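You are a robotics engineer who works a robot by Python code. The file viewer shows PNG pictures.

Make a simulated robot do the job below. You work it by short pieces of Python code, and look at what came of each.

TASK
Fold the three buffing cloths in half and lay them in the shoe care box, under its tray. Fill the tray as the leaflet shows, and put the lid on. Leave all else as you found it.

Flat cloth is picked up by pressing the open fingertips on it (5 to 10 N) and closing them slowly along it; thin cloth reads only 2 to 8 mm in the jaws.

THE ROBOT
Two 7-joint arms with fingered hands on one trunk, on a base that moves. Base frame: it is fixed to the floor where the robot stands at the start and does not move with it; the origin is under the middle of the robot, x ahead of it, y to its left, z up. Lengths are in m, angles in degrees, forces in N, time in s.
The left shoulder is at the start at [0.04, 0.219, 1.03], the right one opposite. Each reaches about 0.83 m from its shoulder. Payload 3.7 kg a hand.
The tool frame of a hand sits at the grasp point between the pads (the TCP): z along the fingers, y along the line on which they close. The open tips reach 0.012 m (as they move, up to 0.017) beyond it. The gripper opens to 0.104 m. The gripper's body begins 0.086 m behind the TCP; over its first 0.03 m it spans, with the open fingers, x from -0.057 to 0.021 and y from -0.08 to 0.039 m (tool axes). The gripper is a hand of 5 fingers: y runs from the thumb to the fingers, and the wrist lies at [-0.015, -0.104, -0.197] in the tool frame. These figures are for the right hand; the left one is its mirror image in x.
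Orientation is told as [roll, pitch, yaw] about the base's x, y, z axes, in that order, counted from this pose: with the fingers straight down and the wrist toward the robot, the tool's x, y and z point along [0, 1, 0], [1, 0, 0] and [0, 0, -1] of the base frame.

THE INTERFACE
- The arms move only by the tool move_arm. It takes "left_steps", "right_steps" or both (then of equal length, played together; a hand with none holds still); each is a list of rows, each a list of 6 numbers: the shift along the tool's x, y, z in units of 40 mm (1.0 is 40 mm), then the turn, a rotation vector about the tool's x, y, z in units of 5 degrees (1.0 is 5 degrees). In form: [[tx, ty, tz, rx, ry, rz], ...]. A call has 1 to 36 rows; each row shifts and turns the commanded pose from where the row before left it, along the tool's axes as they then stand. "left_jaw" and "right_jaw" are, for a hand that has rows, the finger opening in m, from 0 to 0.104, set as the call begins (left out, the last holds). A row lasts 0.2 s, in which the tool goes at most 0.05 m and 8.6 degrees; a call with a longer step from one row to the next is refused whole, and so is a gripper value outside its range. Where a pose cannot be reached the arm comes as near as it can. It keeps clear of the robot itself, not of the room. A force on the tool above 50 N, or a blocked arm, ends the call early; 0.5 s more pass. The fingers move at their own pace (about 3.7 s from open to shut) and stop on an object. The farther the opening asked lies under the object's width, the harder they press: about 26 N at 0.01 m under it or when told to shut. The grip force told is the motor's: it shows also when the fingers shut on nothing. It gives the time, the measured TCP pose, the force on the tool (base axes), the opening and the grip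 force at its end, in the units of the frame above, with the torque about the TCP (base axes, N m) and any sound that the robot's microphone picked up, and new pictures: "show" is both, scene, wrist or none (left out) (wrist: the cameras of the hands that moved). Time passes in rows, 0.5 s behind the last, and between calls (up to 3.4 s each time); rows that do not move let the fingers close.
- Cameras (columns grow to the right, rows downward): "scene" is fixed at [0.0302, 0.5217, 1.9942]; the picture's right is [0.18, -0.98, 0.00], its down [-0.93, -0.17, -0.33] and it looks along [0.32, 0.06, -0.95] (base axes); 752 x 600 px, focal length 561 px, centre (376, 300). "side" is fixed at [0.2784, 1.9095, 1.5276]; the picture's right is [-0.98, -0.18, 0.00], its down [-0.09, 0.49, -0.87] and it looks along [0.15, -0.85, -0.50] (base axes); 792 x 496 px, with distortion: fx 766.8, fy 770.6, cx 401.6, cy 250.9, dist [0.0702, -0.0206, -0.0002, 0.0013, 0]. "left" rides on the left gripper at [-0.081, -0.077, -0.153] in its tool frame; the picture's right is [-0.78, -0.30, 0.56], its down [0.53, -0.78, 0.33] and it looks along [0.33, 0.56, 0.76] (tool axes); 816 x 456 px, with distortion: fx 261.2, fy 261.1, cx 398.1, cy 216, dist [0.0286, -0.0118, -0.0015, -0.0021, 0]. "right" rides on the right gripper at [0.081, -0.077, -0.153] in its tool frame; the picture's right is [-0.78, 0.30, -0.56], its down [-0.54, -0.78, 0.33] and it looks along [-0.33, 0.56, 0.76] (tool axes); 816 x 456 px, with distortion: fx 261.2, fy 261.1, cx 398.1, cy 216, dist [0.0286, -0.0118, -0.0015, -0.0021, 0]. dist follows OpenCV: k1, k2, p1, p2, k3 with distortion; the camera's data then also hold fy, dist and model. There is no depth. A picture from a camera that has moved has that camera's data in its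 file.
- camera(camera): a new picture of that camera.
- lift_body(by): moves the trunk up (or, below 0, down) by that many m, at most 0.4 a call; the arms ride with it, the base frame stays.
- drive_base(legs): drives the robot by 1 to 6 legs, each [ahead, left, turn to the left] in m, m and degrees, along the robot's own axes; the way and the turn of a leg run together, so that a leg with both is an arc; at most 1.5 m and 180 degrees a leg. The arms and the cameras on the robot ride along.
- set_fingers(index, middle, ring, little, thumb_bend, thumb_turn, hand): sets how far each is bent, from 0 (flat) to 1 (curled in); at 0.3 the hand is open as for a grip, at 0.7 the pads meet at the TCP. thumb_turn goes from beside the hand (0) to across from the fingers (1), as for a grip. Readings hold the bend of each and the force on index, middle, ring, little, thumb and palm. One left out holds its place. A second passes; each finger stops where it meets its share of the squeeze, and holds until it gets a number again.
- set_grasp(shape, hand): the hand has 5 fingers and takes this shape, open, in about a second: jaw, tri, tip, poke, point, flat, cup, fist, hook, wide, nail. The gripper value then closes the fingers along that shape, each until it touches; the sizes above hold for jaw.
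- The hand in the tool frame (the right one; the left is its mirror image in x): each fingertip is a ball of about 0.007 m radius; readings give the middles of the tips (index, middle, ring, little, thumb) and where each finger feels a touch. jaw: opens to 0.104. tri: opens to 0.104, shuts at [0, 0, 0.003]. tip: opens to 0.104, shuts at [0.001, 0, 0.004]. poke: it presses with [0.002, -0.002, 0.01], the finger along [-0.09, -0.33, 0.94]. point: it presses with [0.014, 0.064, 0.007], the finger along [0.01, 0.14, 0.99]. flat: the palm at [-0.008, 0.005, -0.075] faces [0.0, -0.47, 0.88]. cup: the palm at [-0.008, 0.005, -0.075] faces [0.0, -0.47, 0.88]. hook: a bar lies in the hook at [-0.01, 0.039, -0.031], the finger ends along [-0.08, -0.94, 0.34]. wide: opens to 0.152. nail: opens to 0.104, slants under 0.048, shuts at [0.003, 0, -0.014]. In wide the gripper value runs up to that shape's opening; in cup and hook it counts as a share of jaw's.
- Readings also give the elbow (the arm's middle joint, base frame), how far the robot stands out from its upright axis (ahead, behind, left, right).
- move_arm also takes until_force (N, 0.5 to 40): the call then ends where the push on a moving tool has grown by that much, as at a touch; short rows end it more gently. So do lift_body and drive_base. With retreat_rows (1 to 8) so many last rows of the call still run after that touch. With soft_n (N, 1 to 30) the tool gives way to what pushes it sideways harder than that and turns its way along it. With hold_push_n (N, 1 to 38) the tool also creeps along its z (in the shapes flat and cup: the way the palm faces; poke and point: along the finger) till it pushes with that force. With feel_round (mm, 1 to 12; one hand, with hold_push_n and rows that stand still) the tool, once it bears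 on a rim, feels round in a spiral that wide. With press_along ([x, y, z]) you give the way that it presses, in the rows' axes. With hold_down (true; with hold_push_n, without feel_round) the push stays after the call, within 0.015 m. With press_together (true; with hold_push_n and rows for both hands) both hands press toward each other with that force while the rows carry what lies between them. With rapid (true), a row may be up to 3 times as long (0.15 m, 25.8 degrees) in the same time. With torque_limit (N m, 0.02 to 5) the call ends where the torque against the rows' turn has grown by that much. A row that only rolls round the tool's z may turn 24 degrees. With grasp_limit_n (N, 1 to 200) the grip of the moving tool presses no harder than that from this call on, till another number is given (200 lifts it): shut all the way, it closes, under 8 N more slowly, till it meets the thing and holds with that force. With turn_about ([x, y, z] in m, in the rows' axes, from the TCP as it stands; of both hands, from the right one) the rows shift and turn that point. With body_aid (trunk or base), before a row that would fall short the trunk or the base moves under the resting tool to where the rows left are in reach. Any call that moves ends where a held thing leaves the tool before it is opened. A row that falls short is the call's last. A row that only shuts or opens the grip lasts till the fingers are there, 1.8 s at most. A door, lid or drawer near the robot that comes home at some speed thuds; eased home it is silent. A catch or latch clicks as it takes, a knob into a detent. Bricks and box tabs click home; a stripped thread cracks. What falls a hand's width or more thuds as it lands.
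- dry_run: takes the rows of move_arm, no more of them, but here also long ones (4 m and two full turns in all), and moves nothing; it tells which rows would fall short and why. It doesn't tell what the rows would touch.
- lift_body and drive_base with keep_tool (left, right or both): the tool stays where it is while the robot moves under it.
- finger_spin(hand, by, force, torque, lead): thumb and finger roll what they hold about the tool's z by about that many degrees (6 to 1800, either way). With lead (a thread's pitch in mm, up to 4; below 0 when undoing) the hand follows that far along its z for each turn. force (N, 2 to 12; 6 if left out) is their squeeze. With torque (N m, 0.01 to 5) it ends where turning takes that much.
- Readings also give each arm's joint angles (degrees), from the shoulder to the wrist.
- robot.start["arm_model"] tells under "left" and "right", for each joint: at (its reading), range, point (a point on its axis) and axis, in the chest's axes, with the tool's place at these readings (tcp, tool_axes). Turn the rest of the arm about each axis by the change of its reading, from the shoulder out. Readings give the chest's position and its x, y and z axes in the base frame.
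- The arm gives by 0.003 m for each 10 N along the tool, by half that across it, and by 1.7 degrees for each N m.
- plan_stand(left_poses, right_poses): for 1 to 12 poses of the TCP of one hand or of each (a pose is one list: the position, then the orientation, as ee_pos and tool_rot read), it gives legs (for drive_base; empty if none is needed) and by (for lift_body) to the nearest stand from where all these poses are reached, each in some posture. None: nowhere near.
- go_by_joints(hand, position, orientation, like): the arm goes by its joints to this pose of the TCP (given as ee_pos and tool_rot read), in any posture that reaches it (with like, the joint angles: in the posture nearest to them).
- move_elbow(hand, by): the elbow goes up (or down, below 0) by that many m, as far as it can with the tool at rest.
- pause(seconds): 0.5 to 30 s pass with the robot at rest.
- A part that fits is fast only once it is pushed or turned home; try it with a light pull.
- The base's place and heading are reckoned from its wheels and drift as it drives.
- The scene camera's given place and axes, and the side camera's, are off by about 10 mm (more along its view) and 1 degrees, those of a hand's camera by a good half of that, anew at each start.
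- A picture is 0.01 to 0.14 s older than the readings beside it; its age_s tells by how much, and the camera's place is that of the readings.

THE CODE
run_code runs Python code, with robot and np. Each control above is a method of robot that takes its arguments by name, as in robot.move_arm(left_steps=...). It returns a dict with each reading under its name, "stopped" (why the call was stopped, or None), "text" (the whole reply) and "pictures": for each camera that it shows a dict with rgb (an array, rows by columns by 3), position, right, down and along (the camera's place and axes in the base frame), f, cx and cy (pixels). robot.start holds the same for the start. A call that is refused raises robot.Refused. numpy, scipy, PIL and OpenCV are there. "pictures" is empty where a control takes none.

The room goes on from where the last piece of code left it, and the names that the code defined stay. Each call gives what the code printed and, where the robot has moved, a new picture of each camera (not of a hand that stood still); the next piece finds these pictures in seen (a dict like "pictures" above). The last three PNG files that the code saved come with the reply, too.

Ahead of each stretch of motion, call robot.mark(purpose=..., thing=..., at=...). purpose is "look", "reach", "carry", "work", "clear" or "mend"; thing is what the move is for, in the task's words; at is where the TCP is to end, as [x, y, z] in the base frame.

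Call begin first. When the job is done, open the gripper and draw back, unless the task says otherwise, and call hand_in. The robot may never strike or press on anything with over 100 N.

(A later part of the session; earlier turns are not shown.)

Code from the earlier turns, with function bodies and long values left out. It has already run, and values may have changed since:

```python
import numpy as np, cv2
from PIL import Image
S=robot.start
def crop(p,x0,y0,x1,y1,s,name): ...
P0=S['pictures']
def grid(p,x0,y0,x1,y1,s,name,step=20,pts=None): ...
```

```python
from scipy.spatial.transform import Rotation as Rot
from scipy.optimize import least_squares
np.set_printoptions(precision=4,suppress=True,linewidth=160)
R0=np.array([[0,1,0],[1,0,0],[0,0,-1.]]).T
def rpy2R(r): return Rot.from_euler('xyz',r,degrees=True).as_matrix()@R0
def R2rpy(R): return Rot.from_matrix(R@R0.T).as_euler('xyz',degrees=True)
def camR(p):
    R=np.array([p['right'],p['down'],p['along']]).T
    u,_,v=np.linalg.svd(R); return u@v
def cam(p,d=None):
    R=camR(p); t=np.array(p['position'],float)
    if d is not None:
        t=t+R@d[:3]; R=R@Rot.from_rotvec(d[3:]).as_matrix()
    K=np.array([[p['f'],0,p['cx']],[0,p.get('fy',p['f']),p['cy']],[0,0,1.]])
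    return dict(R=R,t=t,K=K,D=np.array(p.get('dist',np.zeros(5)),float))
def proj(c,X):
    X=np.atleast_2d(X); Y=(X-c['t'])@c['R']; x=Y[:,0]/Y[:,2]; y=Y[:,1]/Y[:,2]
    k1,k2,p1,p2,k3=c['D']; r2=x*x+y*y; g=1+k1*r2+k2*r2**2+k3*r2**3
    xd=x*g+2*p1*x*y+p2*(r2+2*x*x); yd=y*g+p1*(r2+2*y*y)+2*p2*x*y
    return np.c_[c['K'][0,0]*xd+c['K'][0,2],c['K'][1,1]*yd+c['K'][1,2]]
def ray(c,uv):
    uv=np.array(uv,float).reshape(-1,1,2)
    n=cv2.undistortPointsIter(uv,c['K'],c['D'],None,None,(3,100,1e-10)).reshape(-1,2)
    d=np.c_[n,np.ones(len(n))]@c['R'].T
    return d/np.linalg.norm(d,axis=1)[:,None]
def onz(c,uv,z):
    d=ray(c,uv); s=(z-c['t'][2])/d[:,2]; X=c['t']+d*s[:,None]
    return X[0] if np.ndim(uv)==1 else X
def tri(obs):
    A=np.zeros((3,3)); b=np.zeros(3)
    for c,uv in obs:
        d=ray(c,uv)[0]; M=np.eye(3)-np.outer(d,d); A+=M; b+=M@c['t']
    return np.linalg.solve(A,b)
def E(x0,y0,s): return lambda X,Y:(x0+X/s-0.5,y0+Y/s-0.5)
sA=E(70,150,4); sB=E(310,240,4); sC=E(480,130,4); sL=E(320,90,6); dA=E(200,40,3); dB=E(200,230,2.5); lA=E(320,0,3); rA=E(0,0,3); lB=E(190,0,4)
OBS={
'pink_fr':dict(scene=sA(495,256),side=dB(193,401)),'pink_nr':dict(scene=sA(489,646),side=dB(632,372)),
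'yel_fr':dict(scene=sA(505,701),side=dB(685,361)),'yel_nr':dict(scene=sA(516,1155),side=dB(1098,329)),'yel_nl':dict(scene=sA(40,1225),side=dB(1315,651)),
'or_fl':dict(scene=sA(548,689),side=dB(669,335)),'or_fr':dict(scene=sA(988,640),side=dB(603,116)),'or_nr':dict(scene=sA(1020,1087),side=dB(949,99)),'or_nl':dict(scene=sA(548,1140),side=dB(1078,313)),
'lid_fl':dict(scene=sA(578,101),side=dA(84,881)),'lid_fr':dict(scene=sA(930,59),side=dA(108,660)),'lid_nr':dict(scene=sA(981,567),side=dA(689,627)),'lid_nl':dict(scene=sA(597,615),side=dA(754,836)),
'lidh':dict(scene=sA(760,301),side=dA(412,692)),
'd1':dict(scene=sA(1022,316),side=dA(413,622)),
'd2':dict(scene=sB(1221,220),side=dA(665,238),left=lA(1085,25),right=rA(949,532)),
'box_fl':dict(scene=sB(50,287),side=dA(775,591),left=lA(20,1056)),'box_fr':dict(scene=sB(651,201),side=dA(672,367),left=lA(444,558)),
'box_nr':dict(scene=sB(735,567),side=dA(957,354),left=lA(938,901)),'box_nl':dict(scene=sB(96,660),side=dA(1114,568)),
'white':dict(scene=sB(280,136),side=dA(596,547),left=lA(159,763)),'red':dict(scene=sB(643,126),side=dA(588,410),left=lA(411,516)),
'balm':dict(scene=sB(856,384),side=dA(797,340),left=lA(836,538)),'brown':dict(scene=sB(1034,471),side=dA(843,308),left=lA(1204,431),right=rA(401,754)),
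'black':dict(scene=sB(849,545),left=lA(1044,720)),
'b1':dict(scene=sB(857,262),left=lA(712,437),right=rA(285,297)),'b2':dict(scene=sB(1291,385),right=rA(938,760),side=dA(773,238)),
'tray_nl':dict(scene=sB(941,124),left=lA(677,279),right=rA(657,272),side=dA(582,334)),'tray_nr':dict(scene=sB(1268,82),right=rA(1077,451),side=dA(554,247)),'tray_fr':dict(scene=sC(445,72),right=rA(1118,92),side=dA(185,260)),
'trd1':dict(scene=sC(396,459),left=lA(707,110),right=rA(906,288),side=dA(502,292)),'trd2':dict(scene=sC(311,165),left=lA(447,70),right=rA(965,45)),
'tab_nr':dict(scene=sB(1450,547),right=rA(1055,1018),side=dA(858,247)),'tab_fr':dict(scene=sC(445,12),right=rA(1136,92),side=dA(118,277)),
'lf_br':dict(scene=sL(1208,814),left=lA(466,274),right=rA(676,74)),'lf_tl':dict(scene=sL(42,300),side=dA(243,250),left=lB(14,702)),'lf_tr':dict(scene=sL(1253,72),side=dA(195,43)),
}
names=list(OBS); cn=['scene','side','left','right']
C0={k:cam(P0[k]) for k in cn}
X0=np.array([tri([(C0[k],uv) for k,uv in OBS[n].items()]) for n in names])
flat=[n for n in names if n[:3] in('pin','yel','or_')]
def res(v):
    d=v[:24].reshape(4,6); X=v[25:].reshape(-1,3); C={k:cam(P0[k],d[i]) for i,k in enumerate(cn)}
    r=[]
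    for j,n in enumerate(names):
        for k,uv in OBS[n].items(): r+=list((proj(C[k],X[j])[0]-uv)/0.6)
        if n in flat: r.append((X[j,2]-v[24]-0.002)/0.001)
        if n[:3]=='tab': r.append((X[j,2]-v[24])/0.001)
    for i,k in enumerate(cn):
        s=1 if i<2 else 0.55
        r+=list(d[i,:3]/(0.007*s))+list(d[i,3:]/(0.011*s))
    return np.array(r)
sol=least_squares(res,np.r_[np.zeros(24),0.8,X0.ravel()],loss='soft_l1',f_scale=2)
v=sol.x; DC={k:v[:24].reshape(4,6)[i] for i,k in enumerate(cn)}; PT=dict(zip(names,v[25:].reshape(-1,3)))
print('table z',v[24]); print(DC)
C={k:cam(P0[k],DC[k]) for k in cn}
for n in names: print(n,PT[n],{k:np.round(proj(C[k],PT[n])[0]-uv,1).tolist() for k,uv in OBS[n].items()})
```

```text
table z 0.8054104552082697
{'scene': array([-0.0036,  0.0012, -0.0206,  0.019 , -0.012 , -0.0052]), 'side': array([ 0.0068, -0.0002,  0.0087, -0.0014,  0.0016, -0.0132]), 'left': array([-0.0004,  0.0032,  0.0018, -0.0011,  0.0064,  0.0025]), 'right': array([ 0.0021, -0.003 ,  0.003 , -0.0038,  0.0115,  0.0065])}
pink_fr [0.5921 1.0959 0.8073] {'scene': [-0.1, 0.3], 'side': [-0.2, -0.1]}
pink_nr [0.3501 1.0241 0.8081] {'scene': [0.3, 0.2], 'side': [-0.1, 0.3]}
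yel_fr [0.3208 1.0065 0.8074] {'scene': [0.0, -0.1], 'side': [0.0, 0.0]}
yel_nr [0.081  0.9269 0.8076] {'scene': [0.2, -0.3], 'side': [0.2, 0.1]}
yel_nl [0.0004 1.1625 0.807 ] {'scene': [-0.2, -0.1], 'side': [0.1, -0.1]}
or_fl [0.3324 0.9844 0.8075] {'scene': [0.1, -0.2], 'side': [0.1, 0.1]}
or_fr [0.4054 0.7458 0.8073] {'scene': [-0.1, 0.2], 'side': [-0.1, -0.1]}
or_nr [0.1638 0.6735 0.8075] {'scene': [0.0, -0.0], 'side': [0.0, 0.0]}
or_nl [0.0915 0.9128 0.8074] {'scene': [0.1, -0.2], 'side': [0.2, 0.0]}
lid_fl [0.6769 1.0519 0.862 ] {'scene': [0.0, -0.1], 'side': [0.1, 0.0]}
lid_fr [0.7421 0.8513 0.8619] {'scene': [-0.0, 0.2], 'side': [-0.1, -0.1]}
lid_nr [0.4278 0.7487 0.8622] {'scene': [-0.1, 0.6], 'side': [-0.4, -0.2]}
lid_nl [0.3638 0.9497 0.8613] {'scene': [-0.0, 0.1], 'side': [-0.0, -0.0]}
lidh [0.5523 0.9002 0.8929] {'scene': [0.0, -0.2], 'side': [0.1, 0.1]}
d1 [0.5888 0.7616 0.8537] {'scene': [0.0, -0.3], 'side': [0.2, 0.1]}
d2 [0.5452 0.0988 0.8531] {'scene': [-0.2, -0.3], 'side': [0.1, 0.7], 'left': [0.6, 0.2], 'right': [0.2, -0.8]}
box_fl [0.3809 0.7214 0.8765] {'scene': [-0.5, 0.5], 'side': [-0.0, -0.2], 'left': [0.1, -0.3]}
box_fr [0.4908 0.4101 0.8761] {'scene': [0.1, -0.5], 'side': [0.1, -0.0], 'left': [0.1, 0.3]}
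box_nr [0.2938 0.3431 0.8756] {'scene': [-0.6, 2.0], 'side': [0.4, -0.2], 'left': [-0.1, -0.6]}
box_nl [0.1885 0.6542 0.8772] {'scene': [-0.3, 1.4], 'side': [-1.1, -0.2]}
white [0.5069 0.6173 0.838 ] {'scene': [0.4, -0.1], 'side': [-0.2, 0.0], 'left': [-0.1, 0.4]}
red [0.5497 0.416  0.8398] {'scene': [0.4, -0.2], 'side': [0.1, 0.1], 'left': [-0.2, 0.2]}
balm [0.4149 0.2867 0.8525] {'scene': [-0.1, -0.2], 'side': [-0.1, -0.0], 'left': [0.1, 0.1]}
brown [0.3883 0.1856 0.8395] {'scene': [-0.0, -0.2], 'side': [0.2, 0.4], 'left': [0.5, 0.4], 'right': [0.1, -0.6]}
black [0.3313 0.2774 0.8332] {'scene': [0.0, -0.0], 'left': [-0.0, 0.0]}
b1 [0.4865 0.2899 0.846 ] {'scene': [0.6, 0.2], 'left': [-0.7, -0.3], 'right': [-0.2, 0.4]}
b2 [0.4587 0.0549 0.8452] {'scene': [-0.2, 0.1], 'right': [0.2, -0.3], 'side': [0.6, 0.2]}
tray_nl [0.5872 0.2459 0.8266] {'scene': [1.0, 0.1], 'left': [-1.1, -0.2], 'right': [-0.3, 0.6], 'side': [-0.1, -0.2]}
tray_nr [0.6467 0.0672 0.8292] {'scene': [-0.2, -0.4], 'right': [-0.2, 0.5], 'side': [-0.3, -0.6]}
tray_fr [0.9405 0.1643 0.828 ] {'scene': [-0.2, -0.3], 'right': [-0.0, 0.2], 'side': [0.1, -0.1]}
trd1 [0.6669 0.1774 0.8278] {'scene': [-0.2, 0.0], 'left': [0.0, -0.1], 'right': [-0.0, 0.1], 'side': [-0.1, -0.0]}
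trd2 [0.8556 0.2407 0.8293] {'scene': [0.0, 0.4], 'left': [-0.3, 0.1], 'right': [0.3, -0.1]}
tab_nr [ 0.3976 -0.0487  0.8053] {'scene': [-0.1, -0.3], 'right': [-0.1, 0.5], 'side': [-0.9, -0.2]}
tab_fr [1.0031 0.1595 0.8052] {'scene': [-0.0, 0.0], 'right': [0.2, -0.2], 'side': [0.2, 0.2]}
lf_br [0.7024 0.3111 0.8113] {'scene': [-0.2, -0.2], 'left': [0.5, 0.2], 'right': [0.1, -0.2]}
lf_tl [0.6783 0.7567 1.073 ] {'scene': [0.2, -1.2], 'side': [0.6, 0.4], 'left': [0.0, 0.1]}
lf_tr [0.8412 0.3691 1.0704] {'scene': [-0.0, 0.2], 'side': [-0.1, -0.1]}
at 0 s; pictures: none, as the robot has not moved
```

```python
ZT=0.8054
d=PT['tab_fr']-PT['tab_nr']; TH=np.degrees(np.arctan2(d[1],d[0])); print(TH)
def Rz(a): return Rot.from_euler('z',a,degrees=True).as_matrix()
RT=Rz(TH)
def b2t(X): return np.array(X)@RT
def t2b(X): return np.array(X)@RT.T
for n in names: print(n,b2t(PT[n]))
def topview(c,im,u0,u1,v0,v1,z,res,name=None,tick=0.05,f=None):
    f=f or t2b
    us=np.arange(u1,u0,-res); vs=np.arange(v1,v0,-res)
    V,U=np.meshgrid(vs,us); X=f(np.c_[U.ravel(),V.ravel(),np.full(U.size,z)])
    uv=proj(c,X).reshape(U.shape+(2,)).astype(np.float32)
    Y=(X-c['t'])@c['R']; bad=((Y[:,2]<=0)|(np.hypot(Y[:,0],Y[:,1])>2.0*Y[:,2])).reshape(U.shape); uv[bad]=-10
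    o=cv2.remap(im,uv[...,0],uv[...,1],cv2.INTER_CUBIC)
    if name:
        g=o.copy()
        for u in np.arange(np.ceil(u0/tick)*tick,u1,tick):
            y=int(round((u1-u)/res)); cv2.line(g,(0,y),(10,y),(255,0,0),1); cv2.putText(g,'%.2f'%u,(12,y+4),0,0.4,(255,0,0),1)
        for v in np.arange(np.ceil(v0/tick)*tick,v1,tick):
            x=int(round((v1-v)/res)); cv2.line(g,(x,0),(x,10),(255,0,0),1); cv2.putText(g,'%.2f'%v,(x-14,22),0,0.4,(255,0,0),1)
        Image.fromarray(g).save(name)
    return o
topview(C['scene'],P0['scene']['rgb'],0.3,1.05,-0.25,1.25,ZT,0.001,'a.png',0.1)
topview(C['scene'],P0['scene']['rgb'],-0.5,1.05,-0.9,1.8,0,0.002,'b.png',0.1)
topview(C['side'],P0['side']['rgb'],-1.2,1.05,-1.8,0.8,0,0.002,'c.png',0.1)
```

```text
18.978345894868017
pink_fr [0.9164 0.8438 0.8073]
pink_nr [0.6641 0.8545 0.8081]
yel_fr [0.6307 0.8474 0.8074]
yel_nr [0.3781 0.8502 0.8076]
yel_nl [0.3785 1.0992 0.807 ]
or_fl [0.6345 0.8228 0.8075]
or_fr [0.6259 0.5735 0.8073]
or_nr [0.3739 0.5836 0.8075]
or_nl [0.3834 0.8334 0.8074]
lid_fl [0.9821 0.7746 0.862 ]
lid_fr [0.9787 0.5637 0.8619]
lid_nr [0.6481 0.5689 0.8622]
lid_nl [0.6529 0.7797 0.8613]
lidh [0.815  0.6717 0.8929]
d1 [0.8045 0.5287 0.8537]
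d2 [ 0.5477 -0.0838  0.8531]
box_fl [0.5948 0.5583 0.8765]
box_fr [0.5975 0.2282 0.8761]
box_nr [0.3894 0.2289 0.8756]
box_nl [0.391  0.5574 0.8772]
white [0.6801 0.4189 0.838 ]
red [0.6551 0.2146 0.8398]
balm [0.4856 0.1361 0.8525]
brown [0.4276 0.0493 0.8395]
black [0.4035 0.1546 0.8332]
b1 [0.5544 0.1159 0.846 ]
b2 [ 0.4516 -0.0972  0.8452]
tray_nl [0.6353 0.0415 0.8266]
tray_nr [ 0.6334 -0.1468  0.8292]
tray_fr [ 0.9428 -0.1505  0.828 ]
trd1 [ 0.6883 -0.0491  0.8278]
trd2 [ 0.8873 -0.0506  0.8293]
tab_nr [ 0.3601 -0.1754  0.8053]
tab_fr [ 1.0005 -0.1754  0.8052]
lf_br [0.7654 0.0657 0.8113]
lf_tl [0.8875 0.495  1.073 ]
lf_tr [0.9155 0.0755 1.0704]
at 0 s; pictures: a.png, b.png, c.png
```

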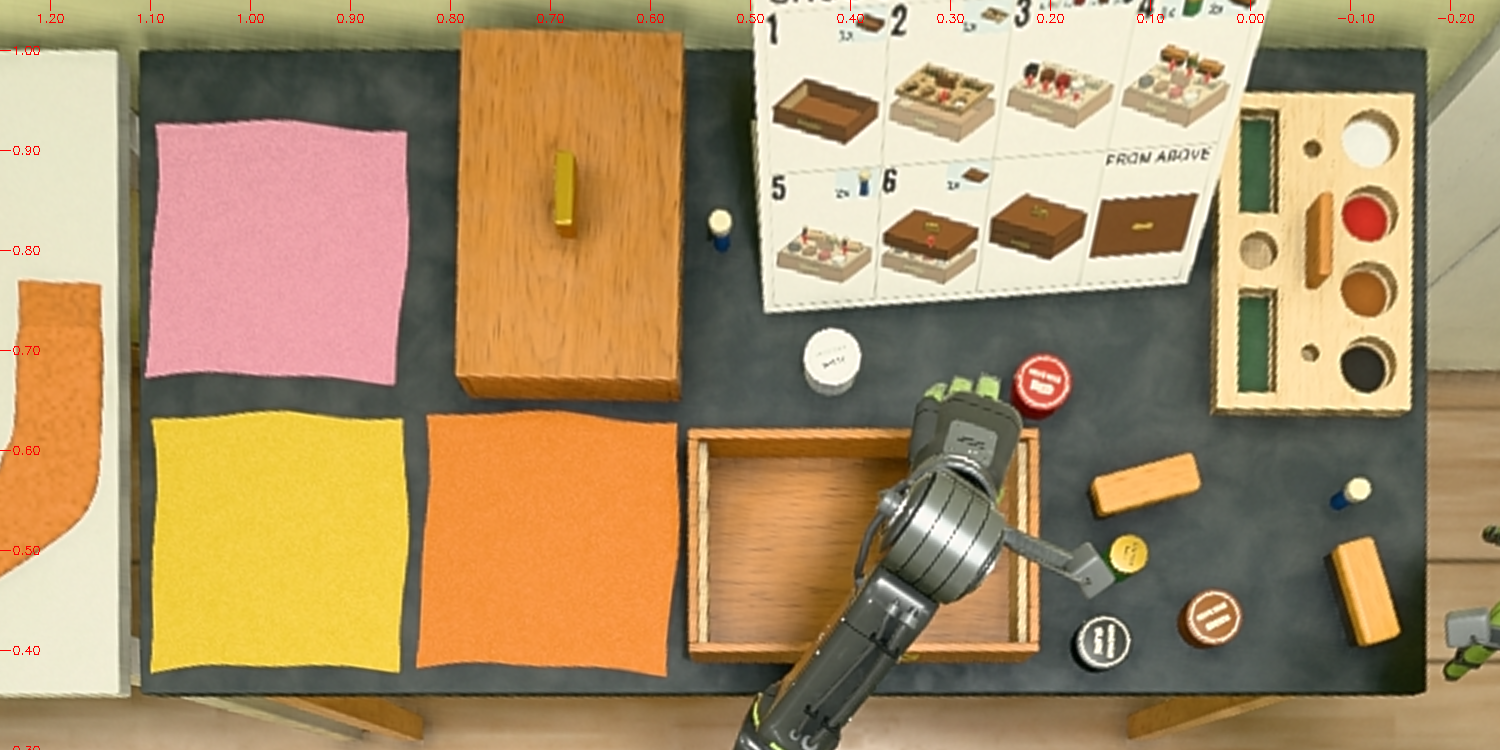

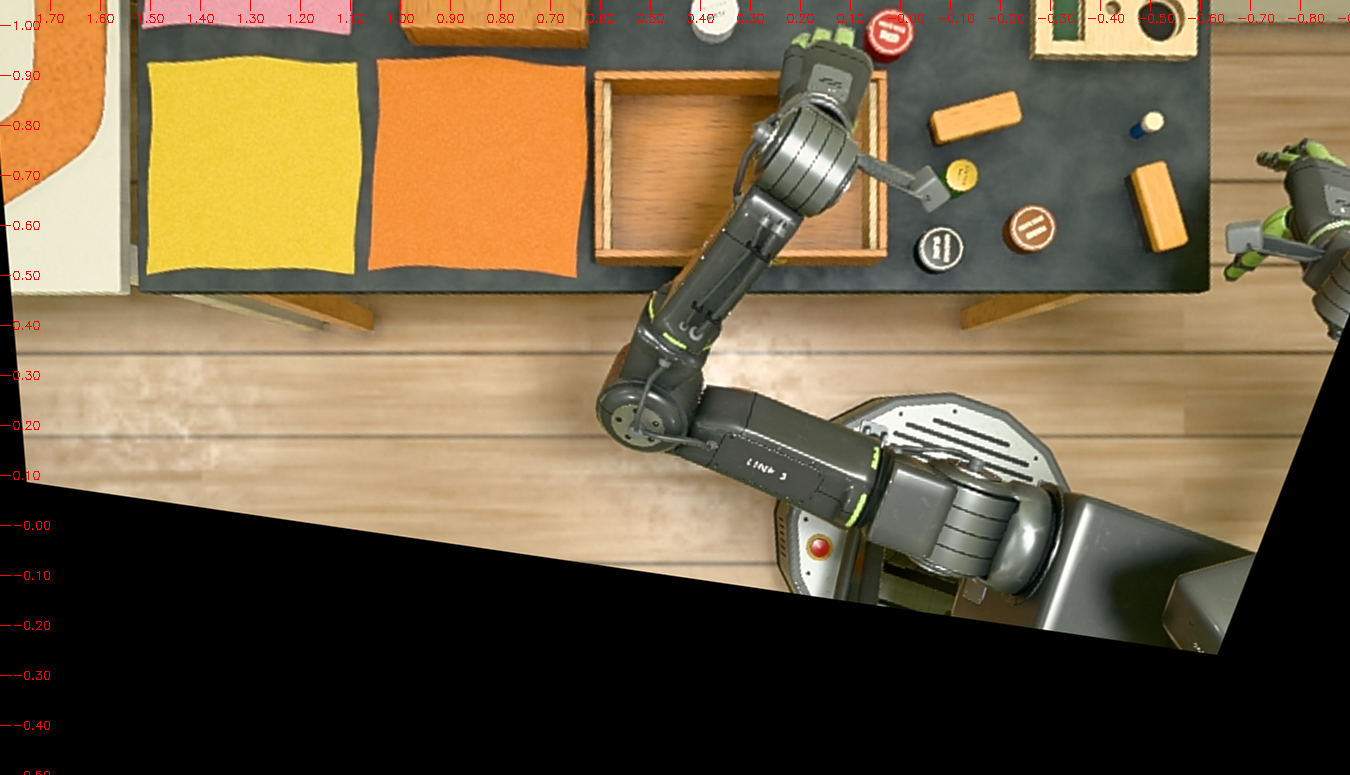

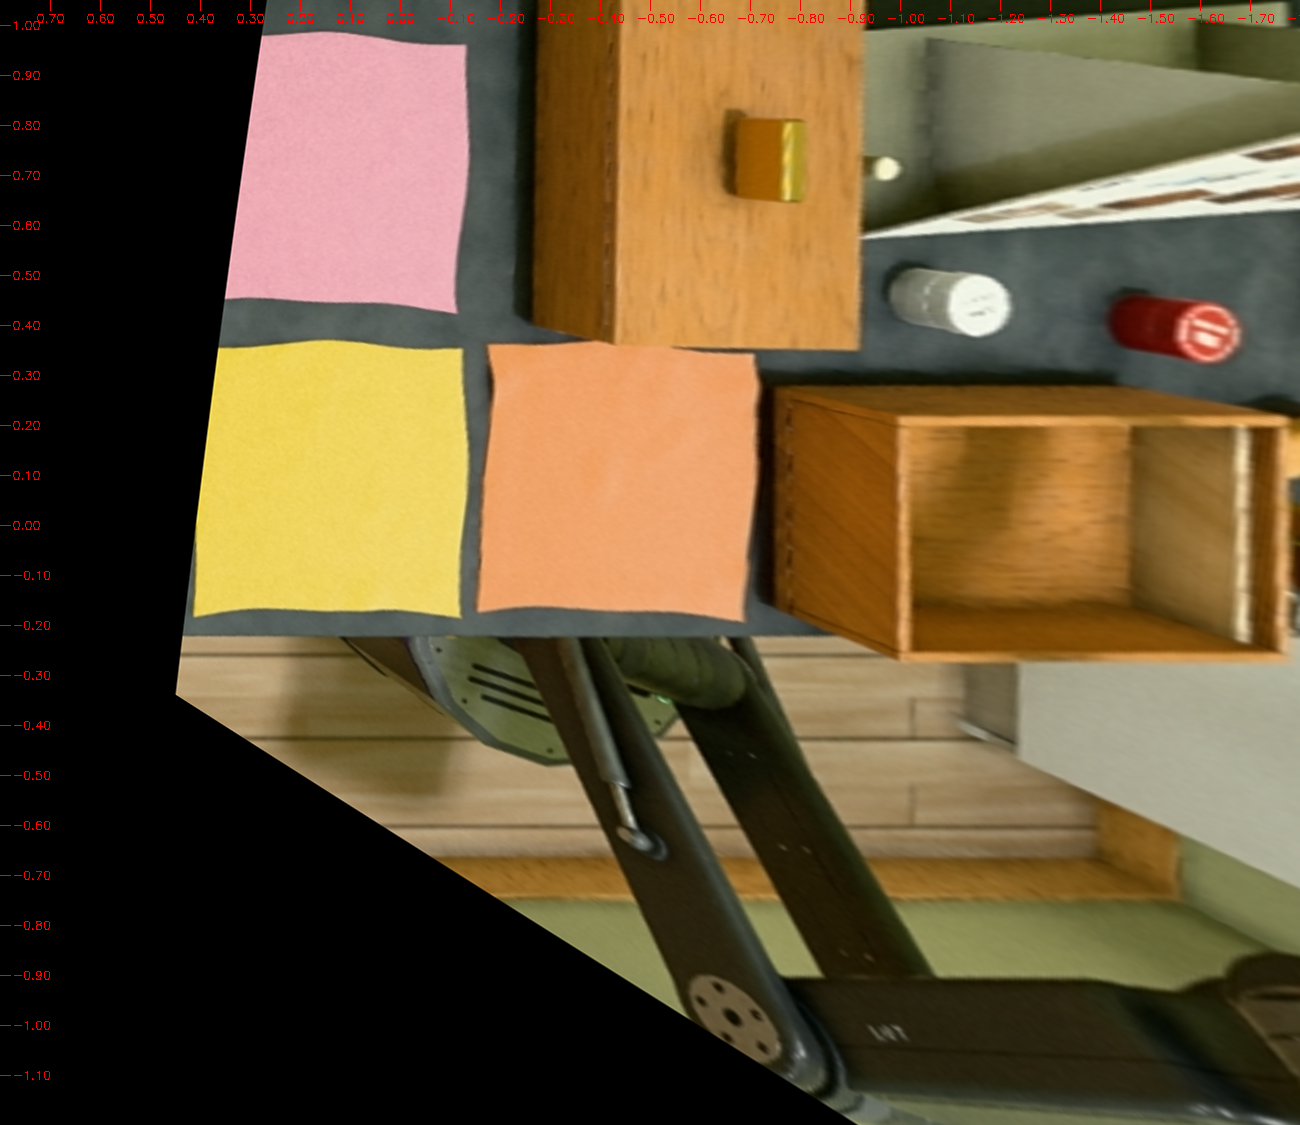

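```python
AM=S['arm_model']
def fk(side,q,full=False):
    m=AM[side]; R=np.eye(3); t=np.zeros(3); pts=[]
    for i in range(7):
        a=np.array(m['axis'][i]); a=a/np.linalg.norm(a); p=np.array(m['point'][i])
        pts.append(R@p+t)
        Ri=Rot.from_rotvec(a*np.radians(q[i]-m['at'][i])).as_matrix()
        t=R@(p-Ri@p)+t; R=R@Ri
    P=R@np.array(m['tcp'])+t; A=R@np.array(m['tool_axes']).T
    return (P,A,np.array(pts)) if full else (P,A)
def ik(side,P,A,q0,w=0.002):
    m=AM[side]; lo,hi=np.array(m['range']).T
    def r(q):
        p,a=fk(side,q); return np.r_[(p-P)*100,Rot.from_matrix(a@A.T).as_rotvec()*20,(q-q0)*w]
    s=least_squares(r,np.clip(q0,lo+3.1,hi-3.1),bounds=(lo+3,hi-3))
    p,a,pts=fk(side,s.x,True)
    return s.x,np.linalg.norm(p-P),np.degrees(Rot.from_matrix(a@A.T).magnitude()),pts
for s in('left','right'): print(np.array(AM[s]['tool_axes']), fk(s,AM[s]['at'],True)[2])
def clothR(side,toe=15,roll=3,pitch=0):
    sg=1 if side=='right' else -1
    return Rot.from_euler('y',pitch,degrees=True).as_matrix()@Rot.from_euler('x',sg*roll,degrees=True).as_matrix()@Rz(sg*toe)@R0
qn={'left':np.array([30,45,40,90,60,-50,0.]),'right':np.array([30,45,-40,90,-60,50,0.])}
for su,sv,h in[(0.06,0.55,1.15),(0.06,0.68,1.15),(0.12,0.9,1.15)]:
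  print('stand',su,sv,h)
  for nm,(u,vv,z) in dict(orange=(0.504,0.703,0.817),yellow=(0.505,0.974,0.817),pink=(0.79,0.972,0.817),boxhi=(0.46,0.393,1.05),box=(0.52,0.393,0.83)).items():
    for s,sg in(('left',1),('right',-1)):
        q,e,ea,pts=ik(s,np.array([u-su,vv+sg*0.09-sv,z-h]),clothR(s),qn[s])
        print(' ',nm,s,np.round(q),round(e,3),round(ea,1),'elbow',pts[3]+[su,sv,h])
```

```text
[[ 0.      1.      0.0093]
 [ 1.     -0.0001  0.008 ]
 [ 0.008   0.0093 -0.9999]] [[ 0.0393  0.1484  0.0009]
 [ 0.0393  0.217   0.0011]
 [ 0.0399  0.3121 -0.0014]
 [ 0.0552  0.5343  0.0071]
 [ 0.1216  0.5283  0.0759]
 [ 0.254   0.4745  0.2145]
 [ 0.2875  0.4749  0.1709]]
[[-0.0077  1.      0.003 ]
 [ 1.      0.0077 -0.0017]
 [-0.0018  0.003  -1.    ]] [[ 0.0393 -0.1528  0.0003]
 [ 0.0393 -0.2213  0.0001]
 [ 0.1239 -0.2463  0.0358]
 [ 0.325  -0.2856  0.1237]
 [ 0.335  -0.1921  0.1422]
 [ 0.318   0.0051  0.1635]
 [ 0.351   0.0055  0.1195]]
stand 0.06 0.55 1.15
  orange left [  8.  33.  -7. 119.  36. -80.   9.] 0.0 0.0 elbow [0.1571 0.9388 0.8901]
  orange right [ 12. -20. -29. 103. -17. -86.  10.] 0.0 0.0 elbow [0.1794 0.4468 0.8662]
  yellow left [  7.  48.  19.  82.  67. -75. -33.] 0.0 0.0 elbow [0.1419 1.0088 0.9494]
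  yellow right [ 63. -20. -90.  64.  26. -62.  80.] 0.044 11.8 elbow [0.3599 0.4562 1.0204]
  pink left [ 71.  28.   8.   8.  35. -45. -57.] 0.05 12.3 elbow [0.3689 0.9181 1.0776]
  pink right [ 71. -20. -90.  30.  38. -28.  62.] 0.142 21.7 elbow [0.3752 0.4562 1.0571]
  boxhi left [  78.    6.  -60.  115.   49. -112.   73.] 0.0 0.0 elbow [0.4117 0.7826 1.0951]
  boxhi right [ -8. 126.  14. 131.  96. -37.  44.] 0.0 0.0 elbow [0.1465 0.0757 1.3367]
  box left [ 25.  -8. -39. 101.  -4. -90.  27.] 0.0 0.0 elbow [0.2445 0.7122 0.8738]
  box right [ 36.  62. -49. 116.  47. -58.  37.] 0.0 0.0 elbow [0.2042 0.0557 1.0256]
stand 0.06 0.68 1.15
  orange left [ 15.  16. -23. 120.  16. -88.  17.] 0.0 0.0 elbow [0.1947 0.9778 0.859 ]
  orange right [ 20.  15. -34. 117.  12. -89.  27.] 0.0 0.0 elbow [0.2213 0.3873 0.8655]
  yellow left [  2.  45.   9. 105.  56. -72.  -9.] 0.0 0.0 elbow [0.1262 1.1241 0.9305]
  yellow right [ 36. -20. -56.  77.  -5. -84.  47.] 0.0 0.0 elbow [0.2815 0.5833 0.9214]
  pink left [ 72.  19.   6.   8.  29. -48. -46.] 0.02 5.1 elbow [0.3905 1.0009 1.0778]
  pink right [ 73. -20. -90.  20.  53. -31.  44.] 0.073 13.2 elbow [0.3782 0.5861 1.0667]
  boxhi left [  74.  -19.  -59.   91.   31. -112.   65.] 0.0 0.0 elbow [0.3856 0.7779 1.0818]
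  boxhi right [  0. 144. -23. 118.  -9.  22. 138.] 0.0 0.0 elbow [0.1156 0.2654 1.402 ]
  box left [ 37. -20. -53.  77.  -5. -84.  43.] 0.0 0.0 elbow [0.2856 0.7741 0.9249]
  box right [ 30.  77. -45. 105.  71. -42.  12.] 0.0 0.0 elbow [0.1531 0.1525 1.0841]
stand 0.12 0.9 1.15
  orange left [ 16. -11. -49. 107. -14. -93.  32.] 0.0 0.0 elbow [0.2555 1.0431 0.8574]
  orange right [ 25.  80. -51. 127.  42. -44.  45.] 0.0 0.0 elbow [0.2001 0.369  1.0915]
  yellow left [  3.  25. -15. 132.  22. -87.  17.] 0.0 0.0 elbow [0.1921 1.2484 0.8637]
  yellow right [  4.  -7. -29. 124. -10. -93.  10.] 0.0 0.0 elbow [0.1967 0.726  0.8381]
  pink left [ 48.   7. -13.  59.  22. -68.  -6.] 0.0 0.0 elbow [0.4073 1.1492 0.9551]
  pink right [ 52. -11. -14.  49.   5. -64.   4.] 0.0 0.0 elbow [0.4158 0.7419 0.9734]
  boxhi left [106. -20. -90.  82.  65. -61.  95.] 0.086 22.6 elbow [0.4388 0.9896 1.2323]
  boxhi right [ 17. 124. -44.  83. -18.  53. 119.] 0.0 0.0 elbow [0.1248 0.4082 1.3135]
  box left [ 60. -20. -90.  70.  21. -57.  84.] 0.086 21.6 elbow [0.4122 0.9901 1.0065]
  box right [-32.  99.  -7.  72. -22.  35. 110.] 0.0 0.0 elbow [0.2014 0.3651 1.18  ]
at 0 s; pictures: none, as the robot has not moved
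```

```python
LOG=[]
def show(r,keys=('ee_pos','tool_rot','wrist_force','grip_width','finger_force','joint angles','elbow'),sides=('left','right')):
    print('t',r['time_s'],'stopped',r['stopped'],'base',r.get('robot x, y, heading'),'chest',r.get('chest position'))
    for s in sides: print(' ',s,{k:r.get(s+'_'+k) for k in keys})
def leg_to(r,xy,head):
    x,y,h=r['robot x, y, heading']; d=(Rz(h).T@np.r_[xy[0]-x,xy[1]-y,0])[:2]; th=np.radians(head-h)
    if abs(th)>1e-4:
        V=np.array([[np.sin(th),-(1-np.cos(th))],[1-np.cos(th),np.sin(th)]])/th; d=np.linalg.solve(V,d)
    return [float(d[0]),float(d[1]),float(head-h)]
tgt=t2b([0.06,0.55,0]); leg=leg_to(S,tgt,TH); print(tgt,leg)
robot.mark(purpose='reach',thing='orange buffing cloth',at=t2b([0.504,0.703,0.82]).tolist())
r=robot.drive_base(legs=[leg]); show(r); print(r['text'])
r=robot.lift_body(by=0.18,keep_tool='both'); show(r)
```

```text
[-0.1221  0.5396  0.    ] [-0.028533235251412735, 0.5570281697365537, 18.978345894868017]
t 3.7 stopped None base [-0.1214, 0.5435, 18.8] chest [-0.1219, 0.5446, 1.0299]
  left {'ee_pos': [0.071, 1.0986, 1.0453], 'tool_rot': [0.3, -0.3, 18.7], 'wrist_force': [0.3, -0.2, 0.2], 'grip_width': 0.1036, 'finger_force': 0.1, 'joint angles': [12.7, 88.5, 33.2, 106.6, 90.8, -98.6, 15.6], 'elbow': [-0.2421, 1.069, 1.0361]}
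  right {'ee_pos': [0.2711, 0.7018, 0.9946], 'tool_rot': [0.0, 0.2, 19.2], 'wrist_force': [0.1, 0.1, 0.1], 'grip_width': 0.1037, 'finger_force': 0.0, 'joint angles': [112.9, 15.3, -82.2, 107.3, -101.7, 97.5, -90.1], 'elbow': [0.277, 0.3789, 1.154]}
time_s: 3.7
left_ee_pos: [0.071, 1.0986, 1.0453]
left_tool_rot: [0.3, -0.3, 18.7]
left_wrist_force: [0.3, -0.2, 0.2]
left_wrist_torque: [0.03, 0.06, 0.03]
left_grip_width: 0.1036
left_finger_force: 0.1
left_shape: jaw
left_bend: [0.3, 0.3, 0.3, 0.3, 0.3, 0.97]
left_finger forces: [0.0, 0.1, 0.1, 0.1, 0.0, 0.0]
left_fingertips: [[-0.0068, 0.0578, 0.003], [0.0106, 0.0595, 0.0038], [0.0275, 0.0591, -0.0003], [0.0433, 0.0573, -0.0185], [0.0001, -0.0585, 0.002]]
left_joint angles: [12.7, 88.5, 33.2, 106.6, 90.8, -98.6, 15.6]
left_elbow: [-0.2421, 1.069, 1.0361]
right_ee_pos: [0.2711, 0.7018, 0.9946]
right_tool_rot: [0.0, 0.2, 19.2]
right_wrist_force: [0.1, 0.1, 0.1]
right_wrist_torque: [-0.02, 0.02, 0.0]
right_grip_width: 0.1037
right_finger_force: 0.0
right_shape: jaw
right_bend: [0.3, 0.3, 0.3, 0.3, 0.3, 0.97]
right_finger forces: [0.1, 0.0, 0.1, 0.0, 0.1, 0.0]
right_fingertips: [[0.0065, 0.0575, 0.0034], [-0.011, 0.0592, 0.0045], [-0.0283, 0.059, 0.0004], [-0.0437, 0.057, -0.0193], [0.0005, -0.0588, 0.002]]
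right_joint angles: [112.9, 15.3, -82.2, 107.3, -101.7, 97.5, -90.1]
right_elbow: [0.277, 0.3789, 1.154]
trunk travel left (down, up): [-0.268, 0.204]
robot x, y, heading: [-0.1214, 0.5435, 18.8]
stands out: [0.5, 0.41, 0.6, 0.34]
chest position: [-0.1219, 0.5446, 1.0299]
chest axes: [[0.9469, 0.3215, -0.001], [-0.3215, 0.9469, -0.0012], [0.0006, 0.0014, 1.0]]
t 7.0 stopped None base [-0.1214, 0.5435, 18.8] chest [-0.1212, 0.5457, 1.2095]
  left {'ee_pos': [0.0705, 1.0998, 1.0441], 'tool_rot': [0.2, -0.3, 18.8], 'wrist_force': [-0.1, -0.1, 0.2], 'grip_width': 0.1036, 'finger_force': 0.1, 'joint angles': [-3.1, 54.6, 41.2, 120.8, 64.6, -99.0, 4.9], 'elbow': [-0.2351, 1.0169, 1.036]}
  right {'ee_pos': [0.2709, 0.7035, 0.9937], 'tool_rot': [-0.1, 0.3, 19.1], 'wrist_force': [0.0, 0.0, 0.0], 'grip_width': 0.1037, 'finger_force': 0.0, 'joint angles': [96.1, 14.6, -99.2, 115.5, -124.1, 88.3, -76.4], 'elbow': [0.3, 0.3909, 1.2399]}
at 7 s; pictures: scene, right, left, side
```

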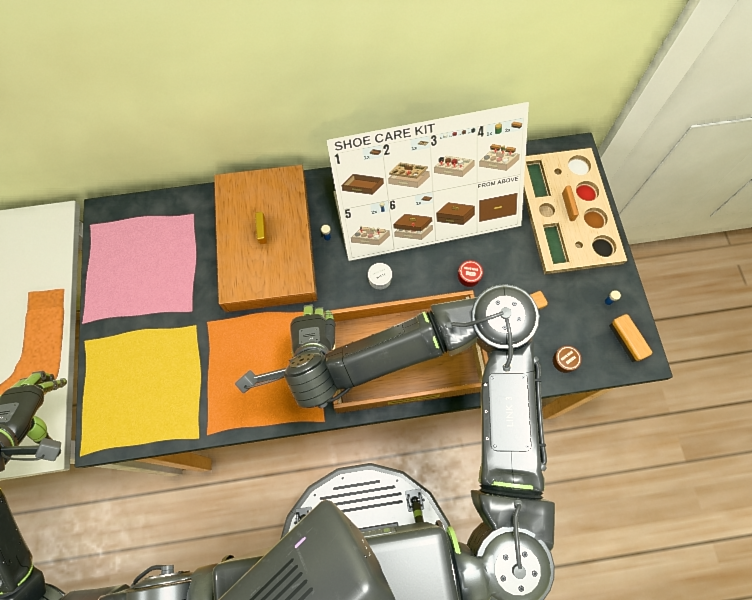

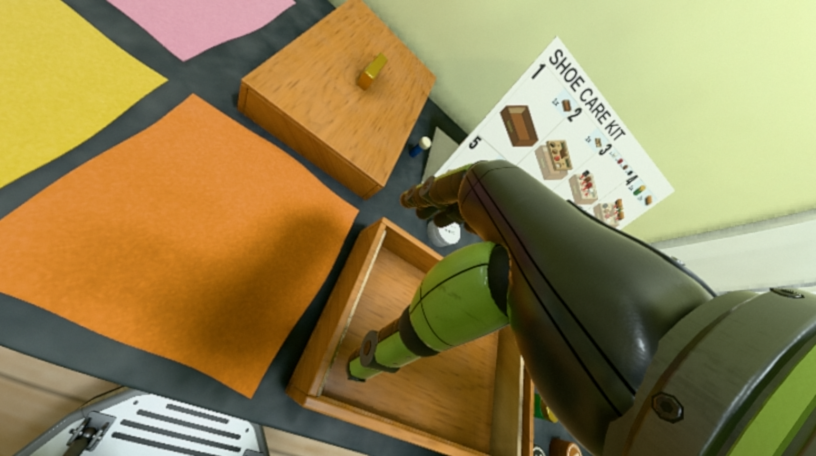

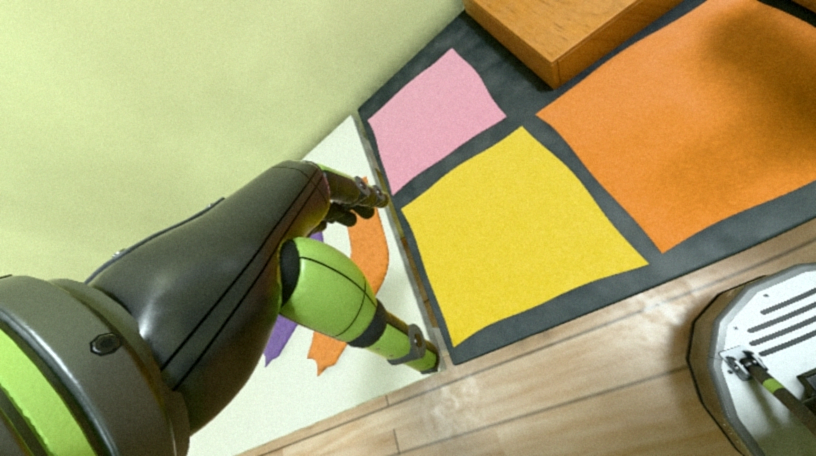

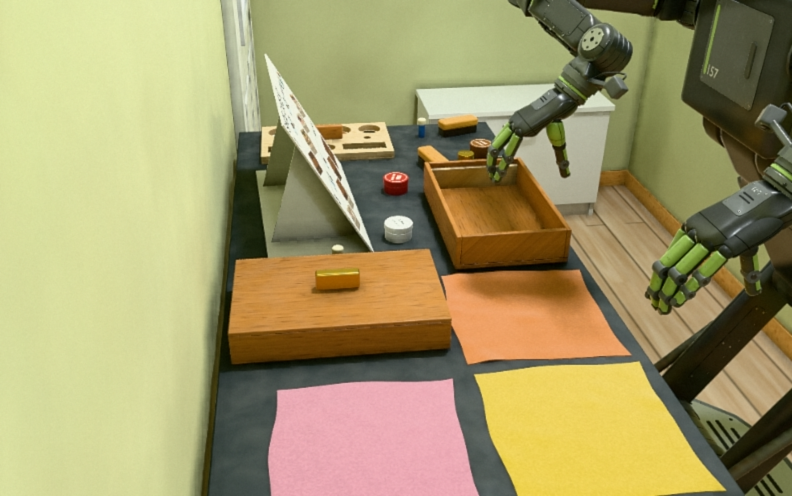

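```python
P1=dict(seen); r1=r
cr=cam(P1['right'],DC['right']); cl=cam(P1['left'],DC['left'])
allp=np.array([PT[n] for n in names])
grid(P1['right'],140,0,700,456,2.5,'a.png',pts=proj(cr,allp))
grid(P1['left'],340,0,760,380,3,'b.png',pts=proj(cl,allp))
def tipsW(r,s):
    return np.array(r[s+'_ee_pos'])+np.array(r[s+'_fingertips'])@rpy2R(r[s+'_tool_rot']).T
grid(P1['side'],460,0,792,330,4,'c.png',pts=np.r_[proj(C['side'],tipsW(r,'left')),proj(C['side'],tipsW(r,'right'))])
```

```text
Traceback (most recent call last):
  File "code8", line 6, in <module>
    grid(P1['left'],340,0,760,380,3,'b.png',pts=proj(cl,allp))
    ~~~~^^^^^^^^^^^^^^^^^^^^^^^^^^^^^^^^^^^^^^^^^^^^^^^^^^^^^^
  File "code2", line 12, in grid
    cv2.drawMarker(c,(int(round((q[0]-x0+0.5)*s-0.5)),int(round((q[1]-y0+0.5)*s-0.5))),(0,255,255),cv2.MARKER_CROSS,10,1)
    ~~~~~~~~~~~~~~^^^^^^^^^^^^^^^^^^^^^^^^^^^^^^^^^^^^^^^^^^^^^^^^^^^^^^^^^^^^^^^^^^^^^^^^^^^^^^^^^^^^^^^^^^^^^^^^^^^^^^^
cv2.error: OpenCV(4.12.0) :-1: error: (-5:Bad argument) in function 'drawMarker'
> Overload resolution failed:
>  - Can't parse 'position'. Sequence item with index 0 has a wrong type
>  - Can't parse 'position'. Sequence item with index 0 has a wrong type
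at 7 s; pictures: a.png
```

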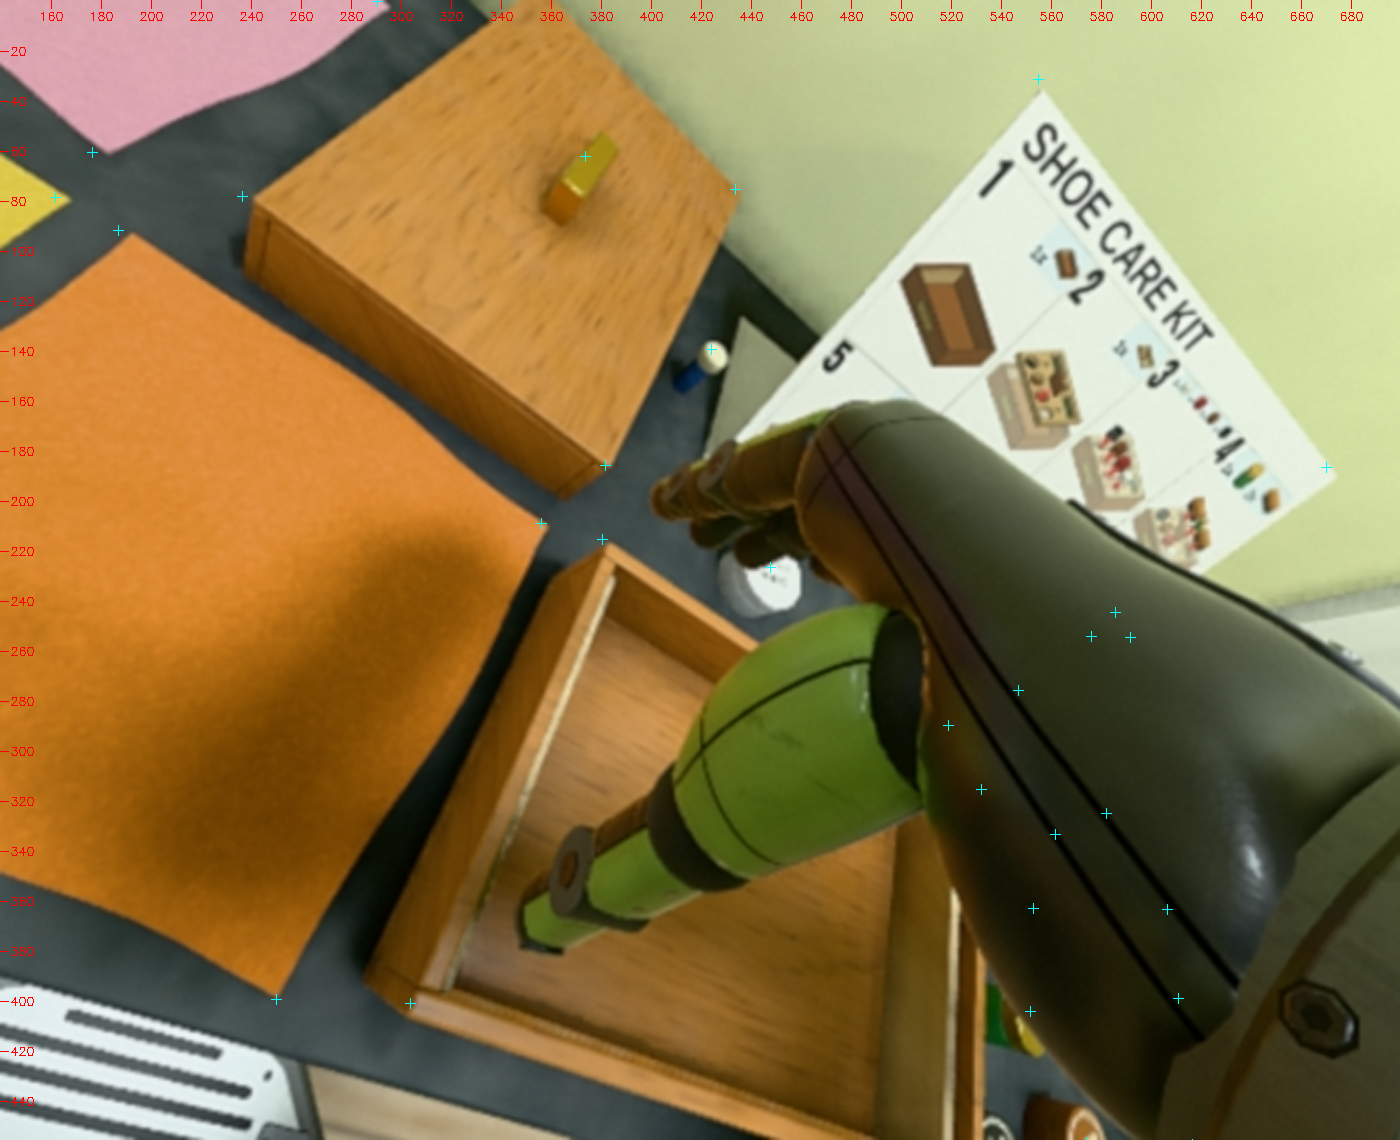

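```python
_grid=grid
def grid(p,x0,y0,x1,y1,s,name,step=20,pts=None):
    if pts is not None: pts=[q for q in np.atleast_2d(pts) if x0<=q[0]<x1 and y0<=q[1]<y1]
    _grid(p,x0,y0,x1,y1,s,name,step,pts)
grid(P1['left'],340,0,760,380,3,'b.png',pts=proj(cl,allp))
def tipsW(r,s):
    return np.array(r[s+'_ee_pos'])+np.array(r[s+'_fingertips'])@rpy2R(r[s+'_tool_rot']).T
grid(P1['side'],460,0,792,330,4,'c.png',pts=np.r_[proj(C['side'],tipsW(r,'left')),proj(C['side'],tipsW(r,'right'))])
```

```text
at 7 s; pictures: b.png, c.png
```

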